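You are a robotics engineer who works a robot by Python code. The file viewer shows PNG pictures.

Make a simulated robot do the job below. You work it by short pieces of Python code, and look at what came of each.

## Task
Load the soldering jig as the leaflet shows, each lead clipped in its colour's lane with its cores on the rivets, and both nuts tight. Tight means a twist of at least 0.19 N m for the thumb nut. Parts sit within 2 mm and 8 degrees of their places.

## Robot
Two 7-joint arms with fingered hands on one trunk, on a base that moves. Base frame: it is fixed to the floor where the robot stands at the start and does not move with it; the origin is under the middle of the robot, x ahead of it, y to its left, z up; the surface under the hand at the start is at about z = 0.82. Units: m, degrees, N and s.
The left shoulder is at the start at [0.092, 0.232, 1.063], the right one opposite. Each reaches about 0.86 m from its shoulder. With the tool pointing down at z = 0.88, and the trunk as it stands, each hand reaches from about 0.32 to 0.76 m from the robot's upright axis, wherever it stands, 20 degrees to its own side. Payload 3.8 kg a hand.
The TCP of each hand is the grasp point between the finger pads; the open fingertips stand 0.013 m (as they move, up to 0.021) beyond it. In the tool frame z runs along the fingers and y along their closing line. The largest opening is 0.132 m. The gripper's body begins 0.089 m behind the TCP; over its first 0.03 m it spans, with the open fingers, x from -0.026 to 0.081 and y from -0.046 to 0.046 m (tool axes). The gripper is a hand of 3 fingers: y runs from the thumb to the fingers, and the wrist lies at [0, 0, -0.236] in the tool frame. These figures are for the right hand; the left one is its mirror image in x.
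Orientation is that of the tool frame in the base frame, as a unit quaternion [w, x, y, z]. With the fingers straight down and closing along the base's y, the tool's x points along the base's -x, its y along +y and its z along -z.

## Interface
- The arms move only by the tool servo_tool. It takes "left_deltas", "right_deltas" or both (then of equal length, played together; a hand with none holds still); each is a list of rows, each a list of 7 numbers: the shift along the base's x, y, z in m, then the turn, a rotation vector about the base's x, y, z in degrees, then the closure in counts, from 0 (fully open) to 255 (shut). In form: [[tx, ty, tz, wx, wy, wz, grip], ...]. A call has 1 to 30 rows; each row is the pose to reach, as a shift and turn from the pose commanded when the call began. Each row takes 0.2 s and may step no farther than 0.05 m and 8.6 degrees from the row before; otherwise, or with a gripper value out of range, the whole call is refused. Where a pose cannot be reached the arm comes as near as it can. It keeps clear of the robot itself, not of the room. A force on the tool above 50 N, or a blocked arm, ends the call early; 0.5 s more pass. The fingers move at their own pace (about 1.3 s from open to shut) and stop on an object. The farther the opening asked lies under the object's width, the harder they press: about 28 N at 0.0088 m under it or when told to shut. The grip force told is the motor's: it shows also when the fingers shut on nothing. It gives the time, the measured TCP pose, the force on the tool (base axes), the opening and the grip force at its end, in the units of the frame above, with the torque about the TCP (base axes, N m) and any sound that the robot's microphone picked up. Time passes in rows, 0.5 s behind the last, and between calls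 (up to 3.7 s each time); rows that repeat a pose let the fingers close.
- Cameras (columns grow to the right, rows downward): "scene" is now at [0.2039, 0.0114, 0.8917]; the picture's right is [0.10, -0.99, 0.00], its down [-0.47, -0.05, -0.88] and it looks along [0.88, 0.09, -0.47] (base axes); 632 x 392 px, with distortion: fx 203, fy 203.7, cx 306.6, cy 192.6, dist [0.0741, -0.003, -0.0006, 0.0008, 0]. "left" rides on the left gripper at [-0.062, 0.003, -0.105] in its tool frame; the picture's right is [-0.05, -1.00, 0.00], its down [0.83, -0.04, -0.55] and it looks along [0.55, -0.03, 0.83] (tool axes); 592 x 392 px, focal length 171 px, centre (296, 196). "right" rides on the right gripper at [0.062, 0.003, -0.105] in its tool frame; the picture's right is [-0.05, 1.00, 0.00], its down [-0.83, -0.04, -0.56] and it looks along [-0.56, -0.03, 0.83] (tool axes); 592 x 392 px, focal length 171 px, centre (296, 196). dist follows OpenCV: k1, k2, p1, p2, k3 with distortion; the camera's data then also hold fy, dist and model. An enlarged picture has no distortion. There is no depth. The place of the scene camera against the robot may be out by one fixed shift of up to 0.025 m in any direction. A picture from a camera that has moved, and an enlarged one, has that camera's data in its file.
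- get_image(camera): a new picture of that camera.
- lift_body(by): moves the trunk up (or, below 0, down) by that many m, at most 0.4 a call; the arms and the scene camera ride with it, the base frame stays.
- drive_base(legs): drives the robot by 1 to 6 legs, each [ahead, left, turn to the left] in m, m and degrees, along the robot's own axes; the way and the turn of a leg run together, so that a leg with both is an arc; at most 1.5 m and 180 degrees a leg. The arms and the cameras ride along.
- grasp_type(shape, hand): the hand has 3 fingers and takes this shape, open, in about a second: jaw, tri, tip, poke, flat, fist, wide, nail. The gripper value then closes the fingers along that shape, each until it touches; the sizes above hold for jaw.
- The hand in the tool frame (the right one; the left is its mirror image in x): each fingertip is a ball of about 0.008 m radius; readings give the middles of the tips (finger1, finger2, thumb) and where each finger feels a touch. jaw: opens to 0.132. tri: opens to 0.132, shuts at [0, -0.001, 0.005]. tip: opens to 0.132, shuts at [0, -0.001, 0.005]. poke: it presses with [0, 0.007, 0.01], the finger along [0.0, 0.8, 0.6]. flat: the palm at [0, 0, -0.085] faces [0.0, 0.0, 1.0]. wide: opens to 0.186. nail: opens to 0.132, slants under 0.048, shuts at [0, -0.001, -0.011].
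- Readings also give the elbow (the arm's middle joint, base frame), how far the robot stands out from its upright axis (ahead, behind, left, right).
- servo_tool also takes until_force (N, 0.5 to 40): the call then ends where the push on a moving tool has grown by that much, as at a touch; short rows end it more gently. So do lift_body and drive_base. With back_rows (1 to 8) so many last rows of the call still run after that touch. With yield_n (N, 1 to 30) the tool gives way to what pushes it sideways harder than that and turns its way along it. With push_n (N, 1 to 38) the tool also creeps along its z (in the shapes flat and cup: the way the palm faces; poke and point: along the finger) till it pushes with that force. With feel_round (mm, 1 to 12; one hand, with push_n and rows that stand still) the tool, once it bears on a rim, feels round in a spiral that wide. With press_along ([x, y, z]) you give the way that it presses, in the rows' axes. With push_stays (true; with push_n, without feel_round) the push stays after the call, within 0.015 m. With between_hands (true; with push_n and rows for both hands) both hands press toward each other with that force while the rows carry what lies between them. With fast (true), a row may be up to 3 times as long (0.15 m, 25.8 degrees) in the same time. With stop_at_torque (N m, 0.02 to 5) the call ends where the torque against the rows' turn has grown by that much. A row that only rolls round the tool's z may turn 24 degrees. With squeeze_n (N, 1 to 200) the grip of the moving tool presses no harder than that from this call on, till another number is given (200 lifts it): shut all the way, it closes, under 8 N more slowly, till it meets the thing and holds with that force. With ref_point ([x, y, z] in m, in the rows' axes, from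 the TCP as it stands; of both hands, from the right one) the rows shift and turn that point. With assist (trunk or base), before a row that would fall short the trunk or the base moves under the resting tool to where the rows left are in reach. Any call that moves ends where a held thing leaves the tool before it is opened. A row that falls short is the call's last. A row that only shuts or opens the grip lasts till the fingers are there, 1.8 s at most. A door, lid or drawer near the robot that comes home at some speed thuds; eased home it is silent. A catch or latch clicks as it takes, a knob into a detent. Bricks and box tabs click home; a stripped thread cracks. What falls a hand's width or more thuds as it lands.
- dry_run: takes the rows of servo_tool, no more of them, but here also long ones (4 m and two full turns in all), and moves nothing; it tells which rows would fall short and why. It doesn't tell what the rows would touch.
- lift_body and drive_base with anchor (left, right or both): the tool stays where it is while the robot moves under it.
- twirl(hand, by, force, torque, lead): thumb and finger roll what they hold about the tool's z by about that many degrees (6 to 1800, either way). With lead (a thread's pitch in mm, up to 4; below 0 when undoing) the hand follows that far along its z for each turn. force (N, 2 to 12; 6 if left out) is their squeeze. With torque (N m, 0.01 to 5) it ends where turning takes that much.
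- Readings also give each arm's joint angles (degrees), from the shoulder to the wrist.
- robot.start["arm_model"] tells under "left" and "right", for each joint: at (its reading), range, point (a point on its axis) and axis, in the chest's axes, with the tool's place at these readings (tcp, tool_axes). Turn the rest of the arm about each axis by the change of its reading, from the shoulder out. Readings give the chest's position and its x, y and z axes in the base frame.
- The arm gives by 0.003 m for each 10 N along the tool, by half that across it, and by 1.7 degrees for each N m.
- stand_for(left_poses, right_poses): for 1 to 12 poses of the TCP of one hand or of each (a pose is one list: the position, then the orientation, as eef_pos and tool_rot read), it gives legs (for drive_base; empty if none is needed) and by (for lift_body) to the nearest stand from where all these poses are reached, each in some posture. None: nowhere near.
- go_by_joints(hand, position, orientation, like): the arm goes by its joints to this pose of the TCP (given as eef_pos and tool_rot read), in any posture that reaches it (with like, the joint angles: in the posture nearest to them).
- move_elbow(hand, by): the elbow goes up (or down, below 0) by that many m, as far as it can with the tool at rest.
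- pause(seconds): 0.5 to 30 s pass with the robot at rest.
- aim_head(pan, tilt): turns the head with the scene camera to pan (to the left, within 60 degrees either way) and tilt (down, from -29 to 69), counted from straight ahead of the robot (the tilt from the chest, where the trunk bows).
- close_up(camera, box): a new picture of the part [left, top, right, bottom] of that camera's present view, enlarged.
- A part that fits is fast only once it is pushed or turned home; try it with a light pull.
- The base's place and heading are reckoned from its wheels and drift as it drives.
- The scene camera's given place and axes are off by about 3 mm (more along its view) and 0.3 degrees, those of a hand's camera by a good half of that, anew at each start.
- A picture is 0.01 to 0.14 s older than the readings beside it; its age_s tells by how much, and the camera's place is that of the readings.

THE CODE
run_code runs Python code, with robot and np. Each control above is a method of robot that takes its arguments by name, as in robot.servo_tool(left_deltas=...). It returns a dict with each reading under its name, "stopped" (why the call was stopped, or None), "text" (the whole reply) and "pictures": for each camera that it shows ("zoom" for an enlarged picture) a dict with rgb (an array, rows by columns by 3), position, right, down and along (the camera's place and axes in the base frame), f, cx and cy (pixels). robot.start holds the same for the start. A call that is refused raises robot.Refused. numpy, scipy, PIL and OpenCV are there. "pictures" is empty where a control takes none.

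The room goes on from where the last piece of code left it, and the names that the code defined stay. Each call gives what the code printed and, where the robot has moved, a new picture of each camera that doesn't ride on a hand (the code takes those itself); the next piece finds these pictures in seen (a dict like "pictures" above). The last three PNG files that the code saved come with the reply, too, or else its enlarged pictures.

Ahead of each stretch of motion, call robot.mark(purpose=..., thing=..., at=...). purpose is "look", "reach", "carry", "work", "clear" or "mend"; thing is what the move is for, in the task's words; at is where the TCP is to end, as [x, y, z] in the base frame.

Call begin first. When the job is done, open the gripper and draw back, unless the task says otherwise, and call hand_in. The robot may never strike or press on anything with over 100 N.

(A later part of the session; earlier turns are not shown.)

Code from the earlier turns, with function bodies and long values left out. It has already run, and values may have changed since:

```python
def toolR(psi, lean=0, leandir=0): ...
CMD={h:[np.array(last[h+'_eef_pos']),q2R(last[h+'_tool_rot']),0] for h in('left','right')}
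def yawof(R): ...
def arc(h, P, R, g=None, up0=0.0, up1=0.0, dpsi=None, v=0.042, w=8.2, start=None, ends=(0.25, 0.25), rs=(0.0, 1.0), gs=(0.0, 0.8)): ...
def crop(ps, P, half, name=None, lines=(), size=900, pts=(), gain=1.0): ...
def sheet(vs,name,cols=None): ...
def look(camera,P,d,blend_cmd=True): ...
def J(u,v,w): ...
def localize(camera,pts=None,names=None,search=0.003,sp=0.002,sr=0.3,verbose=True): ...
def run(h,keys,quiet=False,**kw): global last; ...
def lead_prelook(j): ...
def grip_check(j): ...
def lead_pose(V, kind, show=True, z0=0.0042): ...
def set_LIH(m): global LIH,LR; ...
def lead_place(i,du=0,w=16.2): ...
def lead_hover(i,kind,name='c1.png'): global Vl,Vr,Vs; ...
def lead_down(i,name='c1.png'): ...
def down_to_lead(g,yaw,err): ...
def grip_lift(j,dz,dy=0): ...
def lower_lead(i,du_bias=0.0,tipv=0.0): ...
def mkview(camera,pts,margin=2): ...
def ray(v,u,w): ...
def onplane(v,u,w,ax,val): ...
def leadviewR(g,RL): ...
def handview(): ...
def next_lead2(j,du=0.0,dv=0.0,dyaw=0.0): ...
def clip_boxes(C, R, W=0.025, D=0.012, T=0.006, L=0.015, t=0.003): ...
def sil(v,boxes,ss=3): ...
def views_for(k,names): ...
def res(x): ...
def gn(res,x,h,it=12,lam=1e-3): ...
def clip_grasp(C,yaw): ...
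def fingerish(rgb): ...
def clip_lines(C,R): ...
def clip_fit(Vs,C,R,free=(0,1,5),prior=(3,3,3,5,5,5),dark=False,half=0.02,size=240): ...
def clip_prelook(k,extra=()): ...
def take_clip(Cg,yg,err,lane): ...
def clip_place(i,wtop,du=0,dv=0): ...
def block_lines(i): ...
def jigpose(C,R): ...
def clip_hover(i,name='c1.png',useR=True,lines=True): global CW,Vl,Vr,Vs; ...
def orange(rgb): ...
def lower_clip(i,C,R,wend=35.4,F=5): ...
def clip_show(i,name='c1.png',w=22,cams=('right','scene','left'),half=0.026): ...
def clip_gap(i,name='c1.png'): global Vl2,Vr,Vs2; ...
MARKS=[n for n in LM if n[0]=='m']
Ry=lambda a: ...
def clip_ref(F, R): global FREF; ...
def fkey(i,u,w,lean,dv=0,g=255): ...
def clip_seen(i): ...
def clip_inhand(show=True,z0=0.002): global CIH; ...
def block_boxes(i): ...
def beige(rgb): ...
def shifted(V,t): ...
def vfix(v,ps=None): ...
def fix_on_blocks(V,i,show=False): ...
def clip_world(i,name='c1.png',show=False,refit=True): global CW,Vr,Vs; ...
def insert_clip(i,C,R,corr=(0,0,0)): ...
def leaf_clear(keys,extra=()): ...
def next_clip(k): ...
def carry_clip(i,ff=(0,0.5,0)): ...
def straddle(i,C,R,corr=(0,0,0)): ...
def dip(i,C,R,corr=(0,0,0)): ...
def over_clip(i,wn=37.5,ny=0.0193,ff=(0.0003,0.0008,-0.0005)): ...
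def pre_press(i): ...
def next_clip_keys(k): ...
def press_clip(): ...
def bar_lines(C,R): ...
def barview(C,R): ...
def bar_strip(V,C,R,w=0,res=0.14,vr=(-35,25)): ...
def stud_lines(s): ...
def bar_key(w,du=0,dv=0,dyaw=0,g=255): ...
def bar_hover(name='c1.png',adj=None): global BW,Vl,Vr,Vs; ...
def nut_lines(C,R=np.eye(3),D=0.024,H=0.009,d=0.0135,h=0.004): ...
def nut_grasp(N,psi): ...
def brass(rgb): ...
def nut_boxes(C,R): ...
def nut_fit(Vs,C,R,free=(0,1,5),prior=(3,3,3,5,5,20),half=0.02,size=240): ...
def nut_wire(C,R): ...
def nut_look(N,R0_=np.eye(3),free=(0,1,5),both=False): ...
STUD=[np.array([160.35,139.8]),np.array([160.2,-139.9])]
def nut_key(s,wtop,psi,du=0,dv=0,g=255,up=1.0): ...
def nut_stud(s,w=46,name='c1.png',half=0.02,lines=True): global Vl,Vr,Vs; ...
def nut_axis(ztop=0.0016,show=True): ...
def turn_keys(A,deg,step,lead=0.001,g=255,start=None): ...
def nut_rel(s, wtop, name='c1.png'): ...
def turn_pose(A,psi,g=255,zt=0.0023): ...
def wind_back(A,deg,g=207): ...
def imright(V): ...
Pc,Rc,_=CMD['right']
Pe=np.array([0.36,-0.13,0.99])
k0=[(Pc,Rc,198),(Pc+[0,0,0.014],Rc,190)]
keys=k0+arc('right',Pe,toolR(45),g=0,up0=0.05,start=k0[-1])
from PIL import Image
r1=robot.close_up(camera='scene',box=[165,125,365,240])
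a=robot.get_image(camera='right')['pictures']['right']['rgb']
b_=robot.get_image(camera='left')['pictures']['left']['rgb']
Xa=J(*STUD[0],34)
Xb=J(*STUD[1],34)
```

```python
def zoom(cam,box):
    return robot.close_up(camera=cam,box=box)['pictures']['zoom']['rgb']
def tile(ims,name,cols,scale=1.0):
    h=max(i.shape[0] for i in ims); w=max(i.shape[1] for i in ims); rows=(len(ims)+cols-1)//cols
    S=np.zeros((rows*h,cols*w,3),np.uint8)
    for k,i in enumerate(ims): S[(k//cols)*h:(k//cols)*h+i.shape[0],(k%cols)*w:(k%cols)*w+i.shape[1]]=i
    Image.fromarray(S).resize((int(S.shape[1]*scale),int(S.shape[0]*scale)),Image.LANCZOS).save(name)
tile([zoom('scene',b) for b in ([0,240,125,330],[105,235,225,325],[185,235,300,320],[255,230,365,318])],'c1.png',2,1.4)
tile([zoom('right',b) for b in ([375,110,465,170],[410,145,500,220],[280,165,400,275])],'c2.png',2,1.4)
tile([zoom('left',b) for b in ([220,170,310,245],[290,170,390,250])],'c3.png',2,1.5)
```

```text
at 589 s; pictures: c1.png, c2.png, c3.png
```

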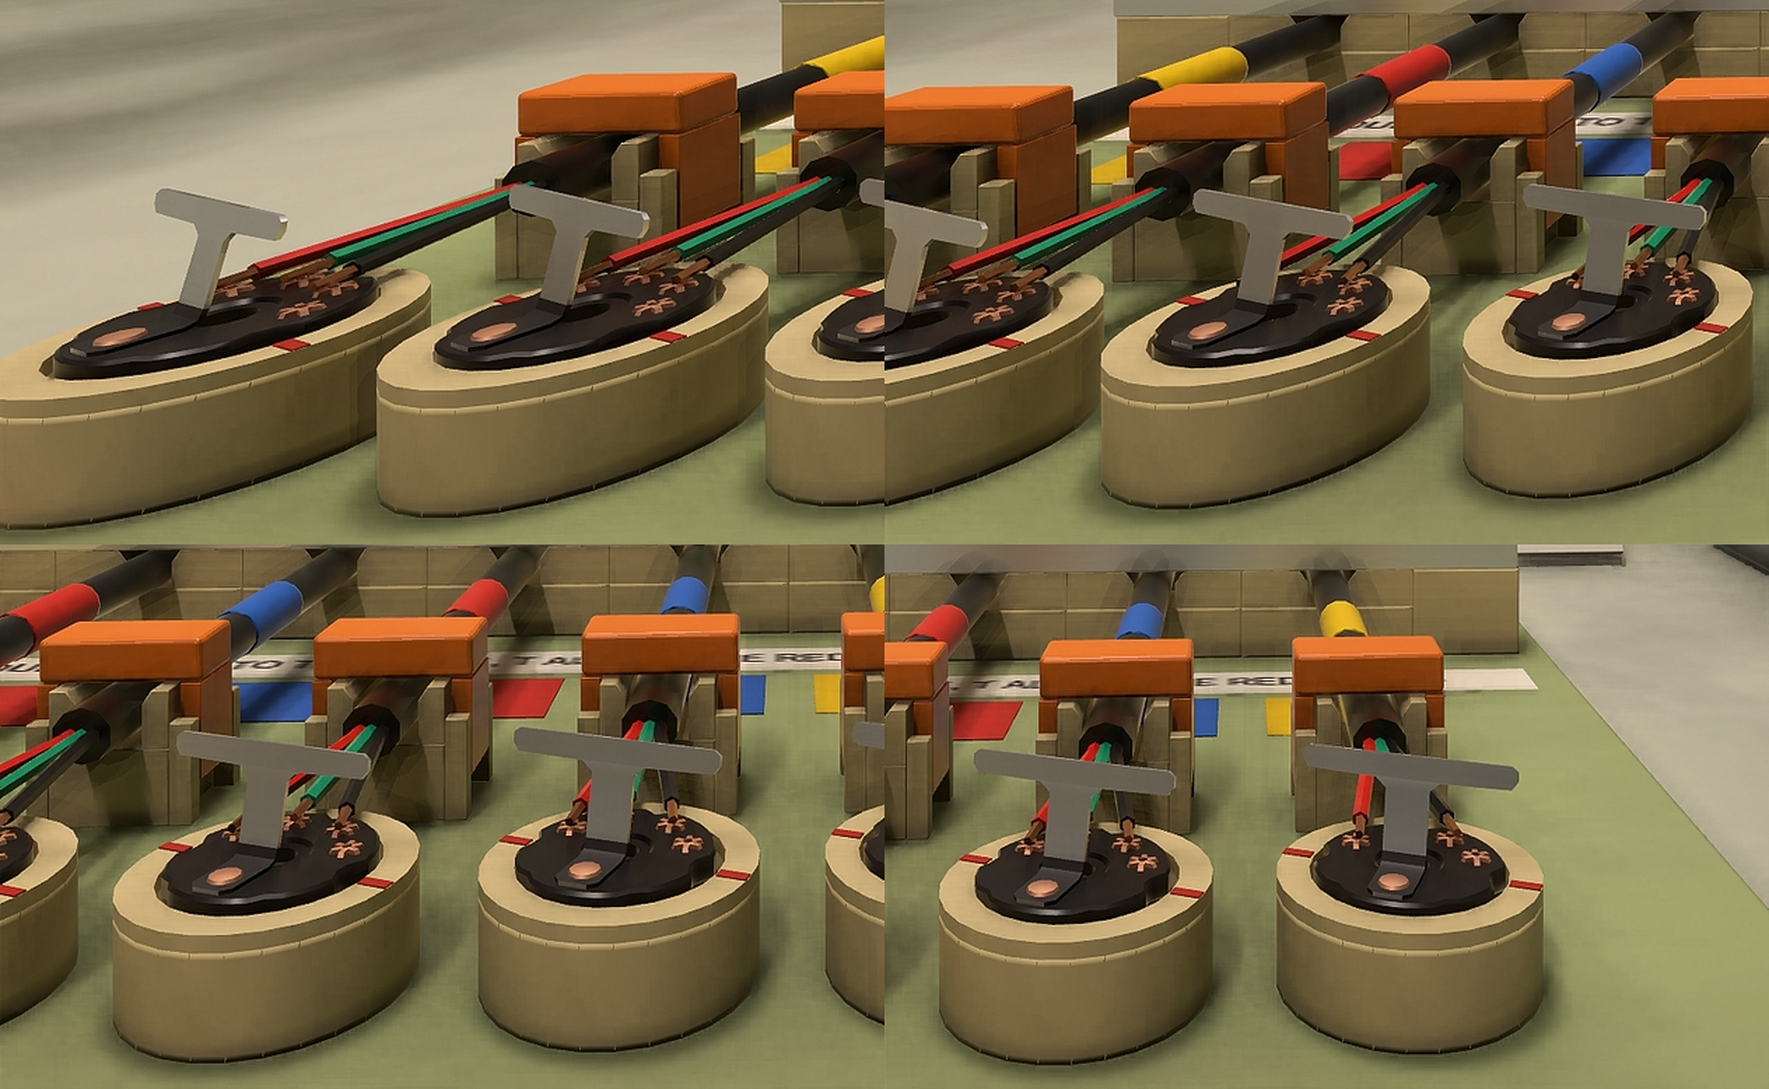

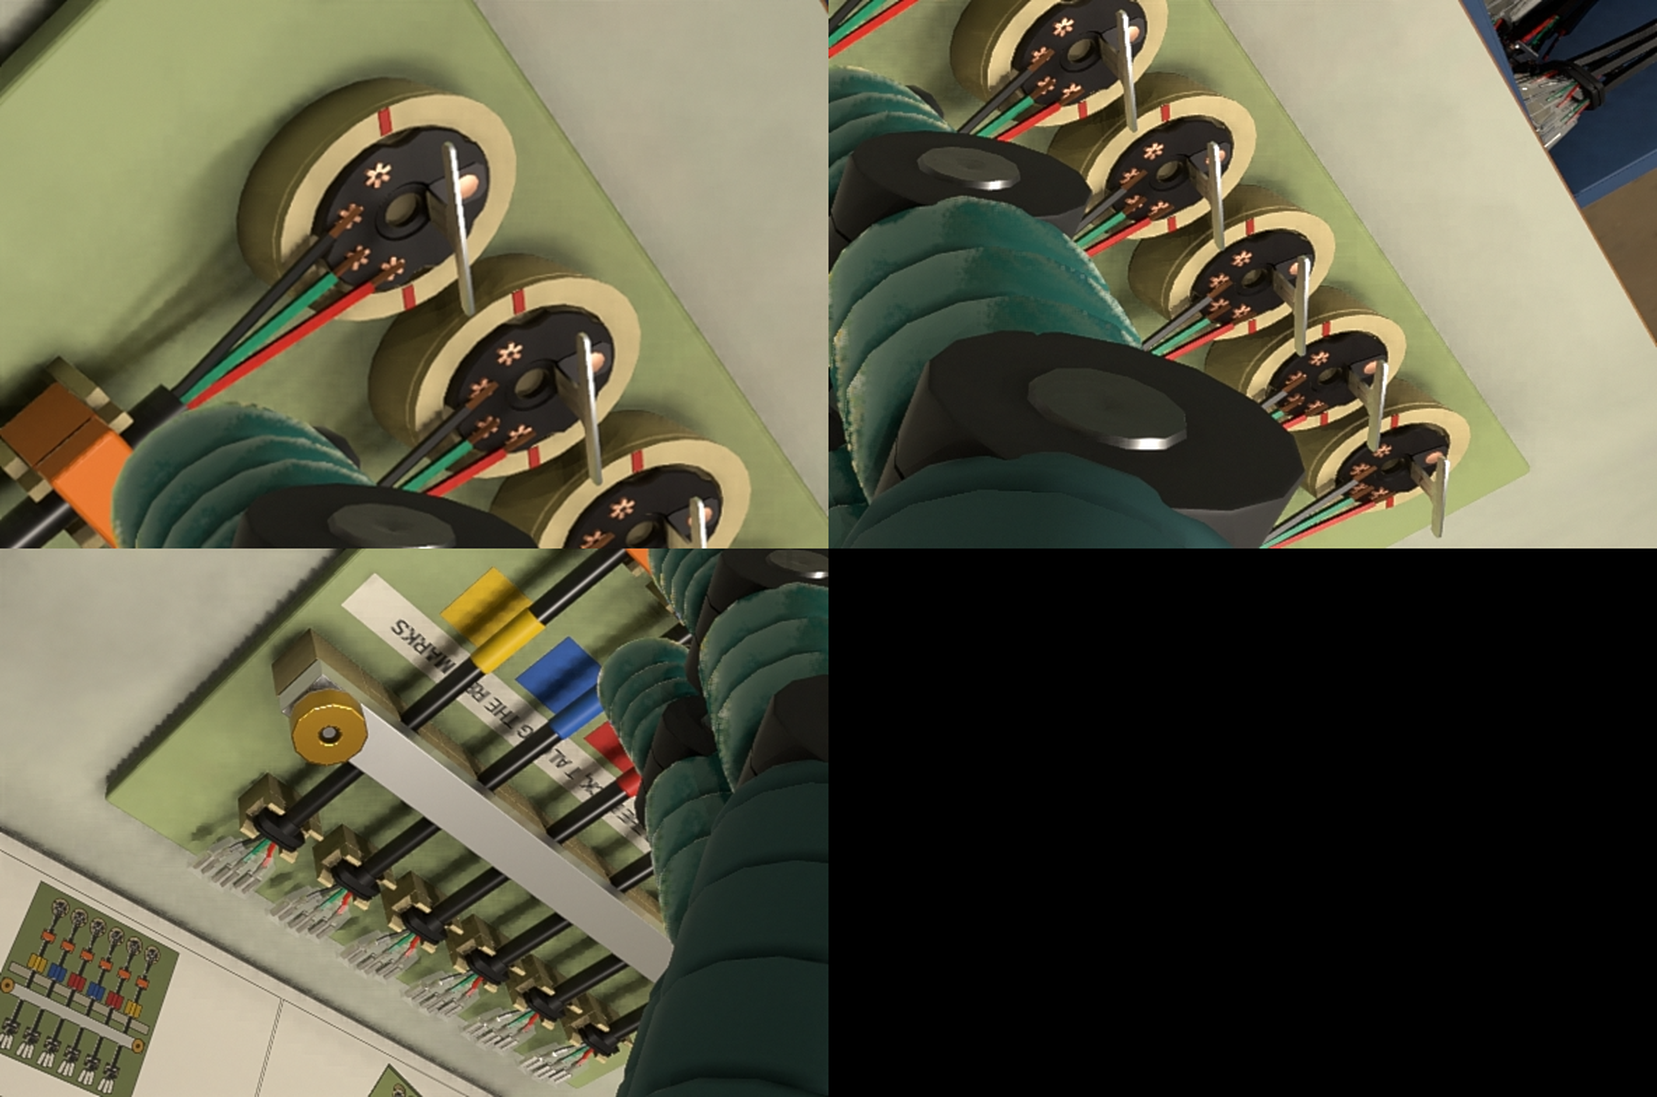

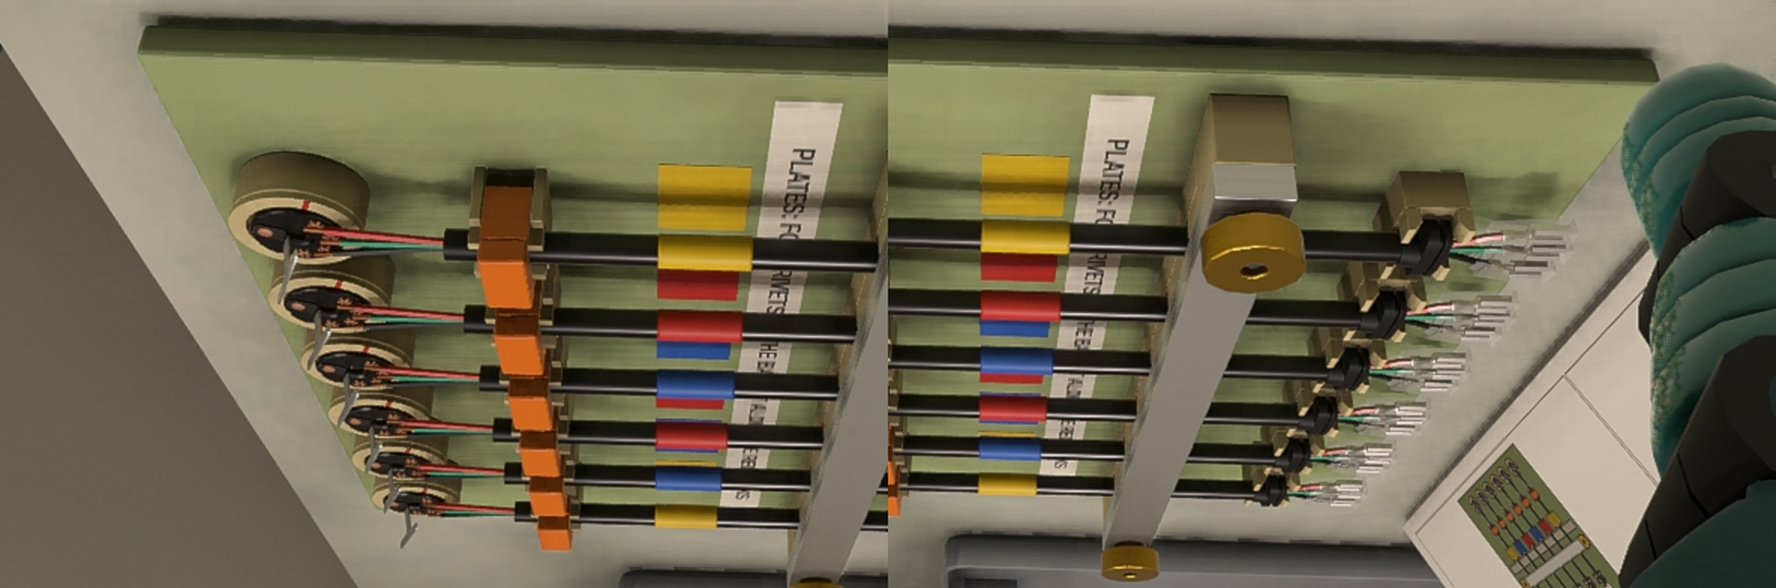

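Request:
hand_in()

```text
Handed in.
```

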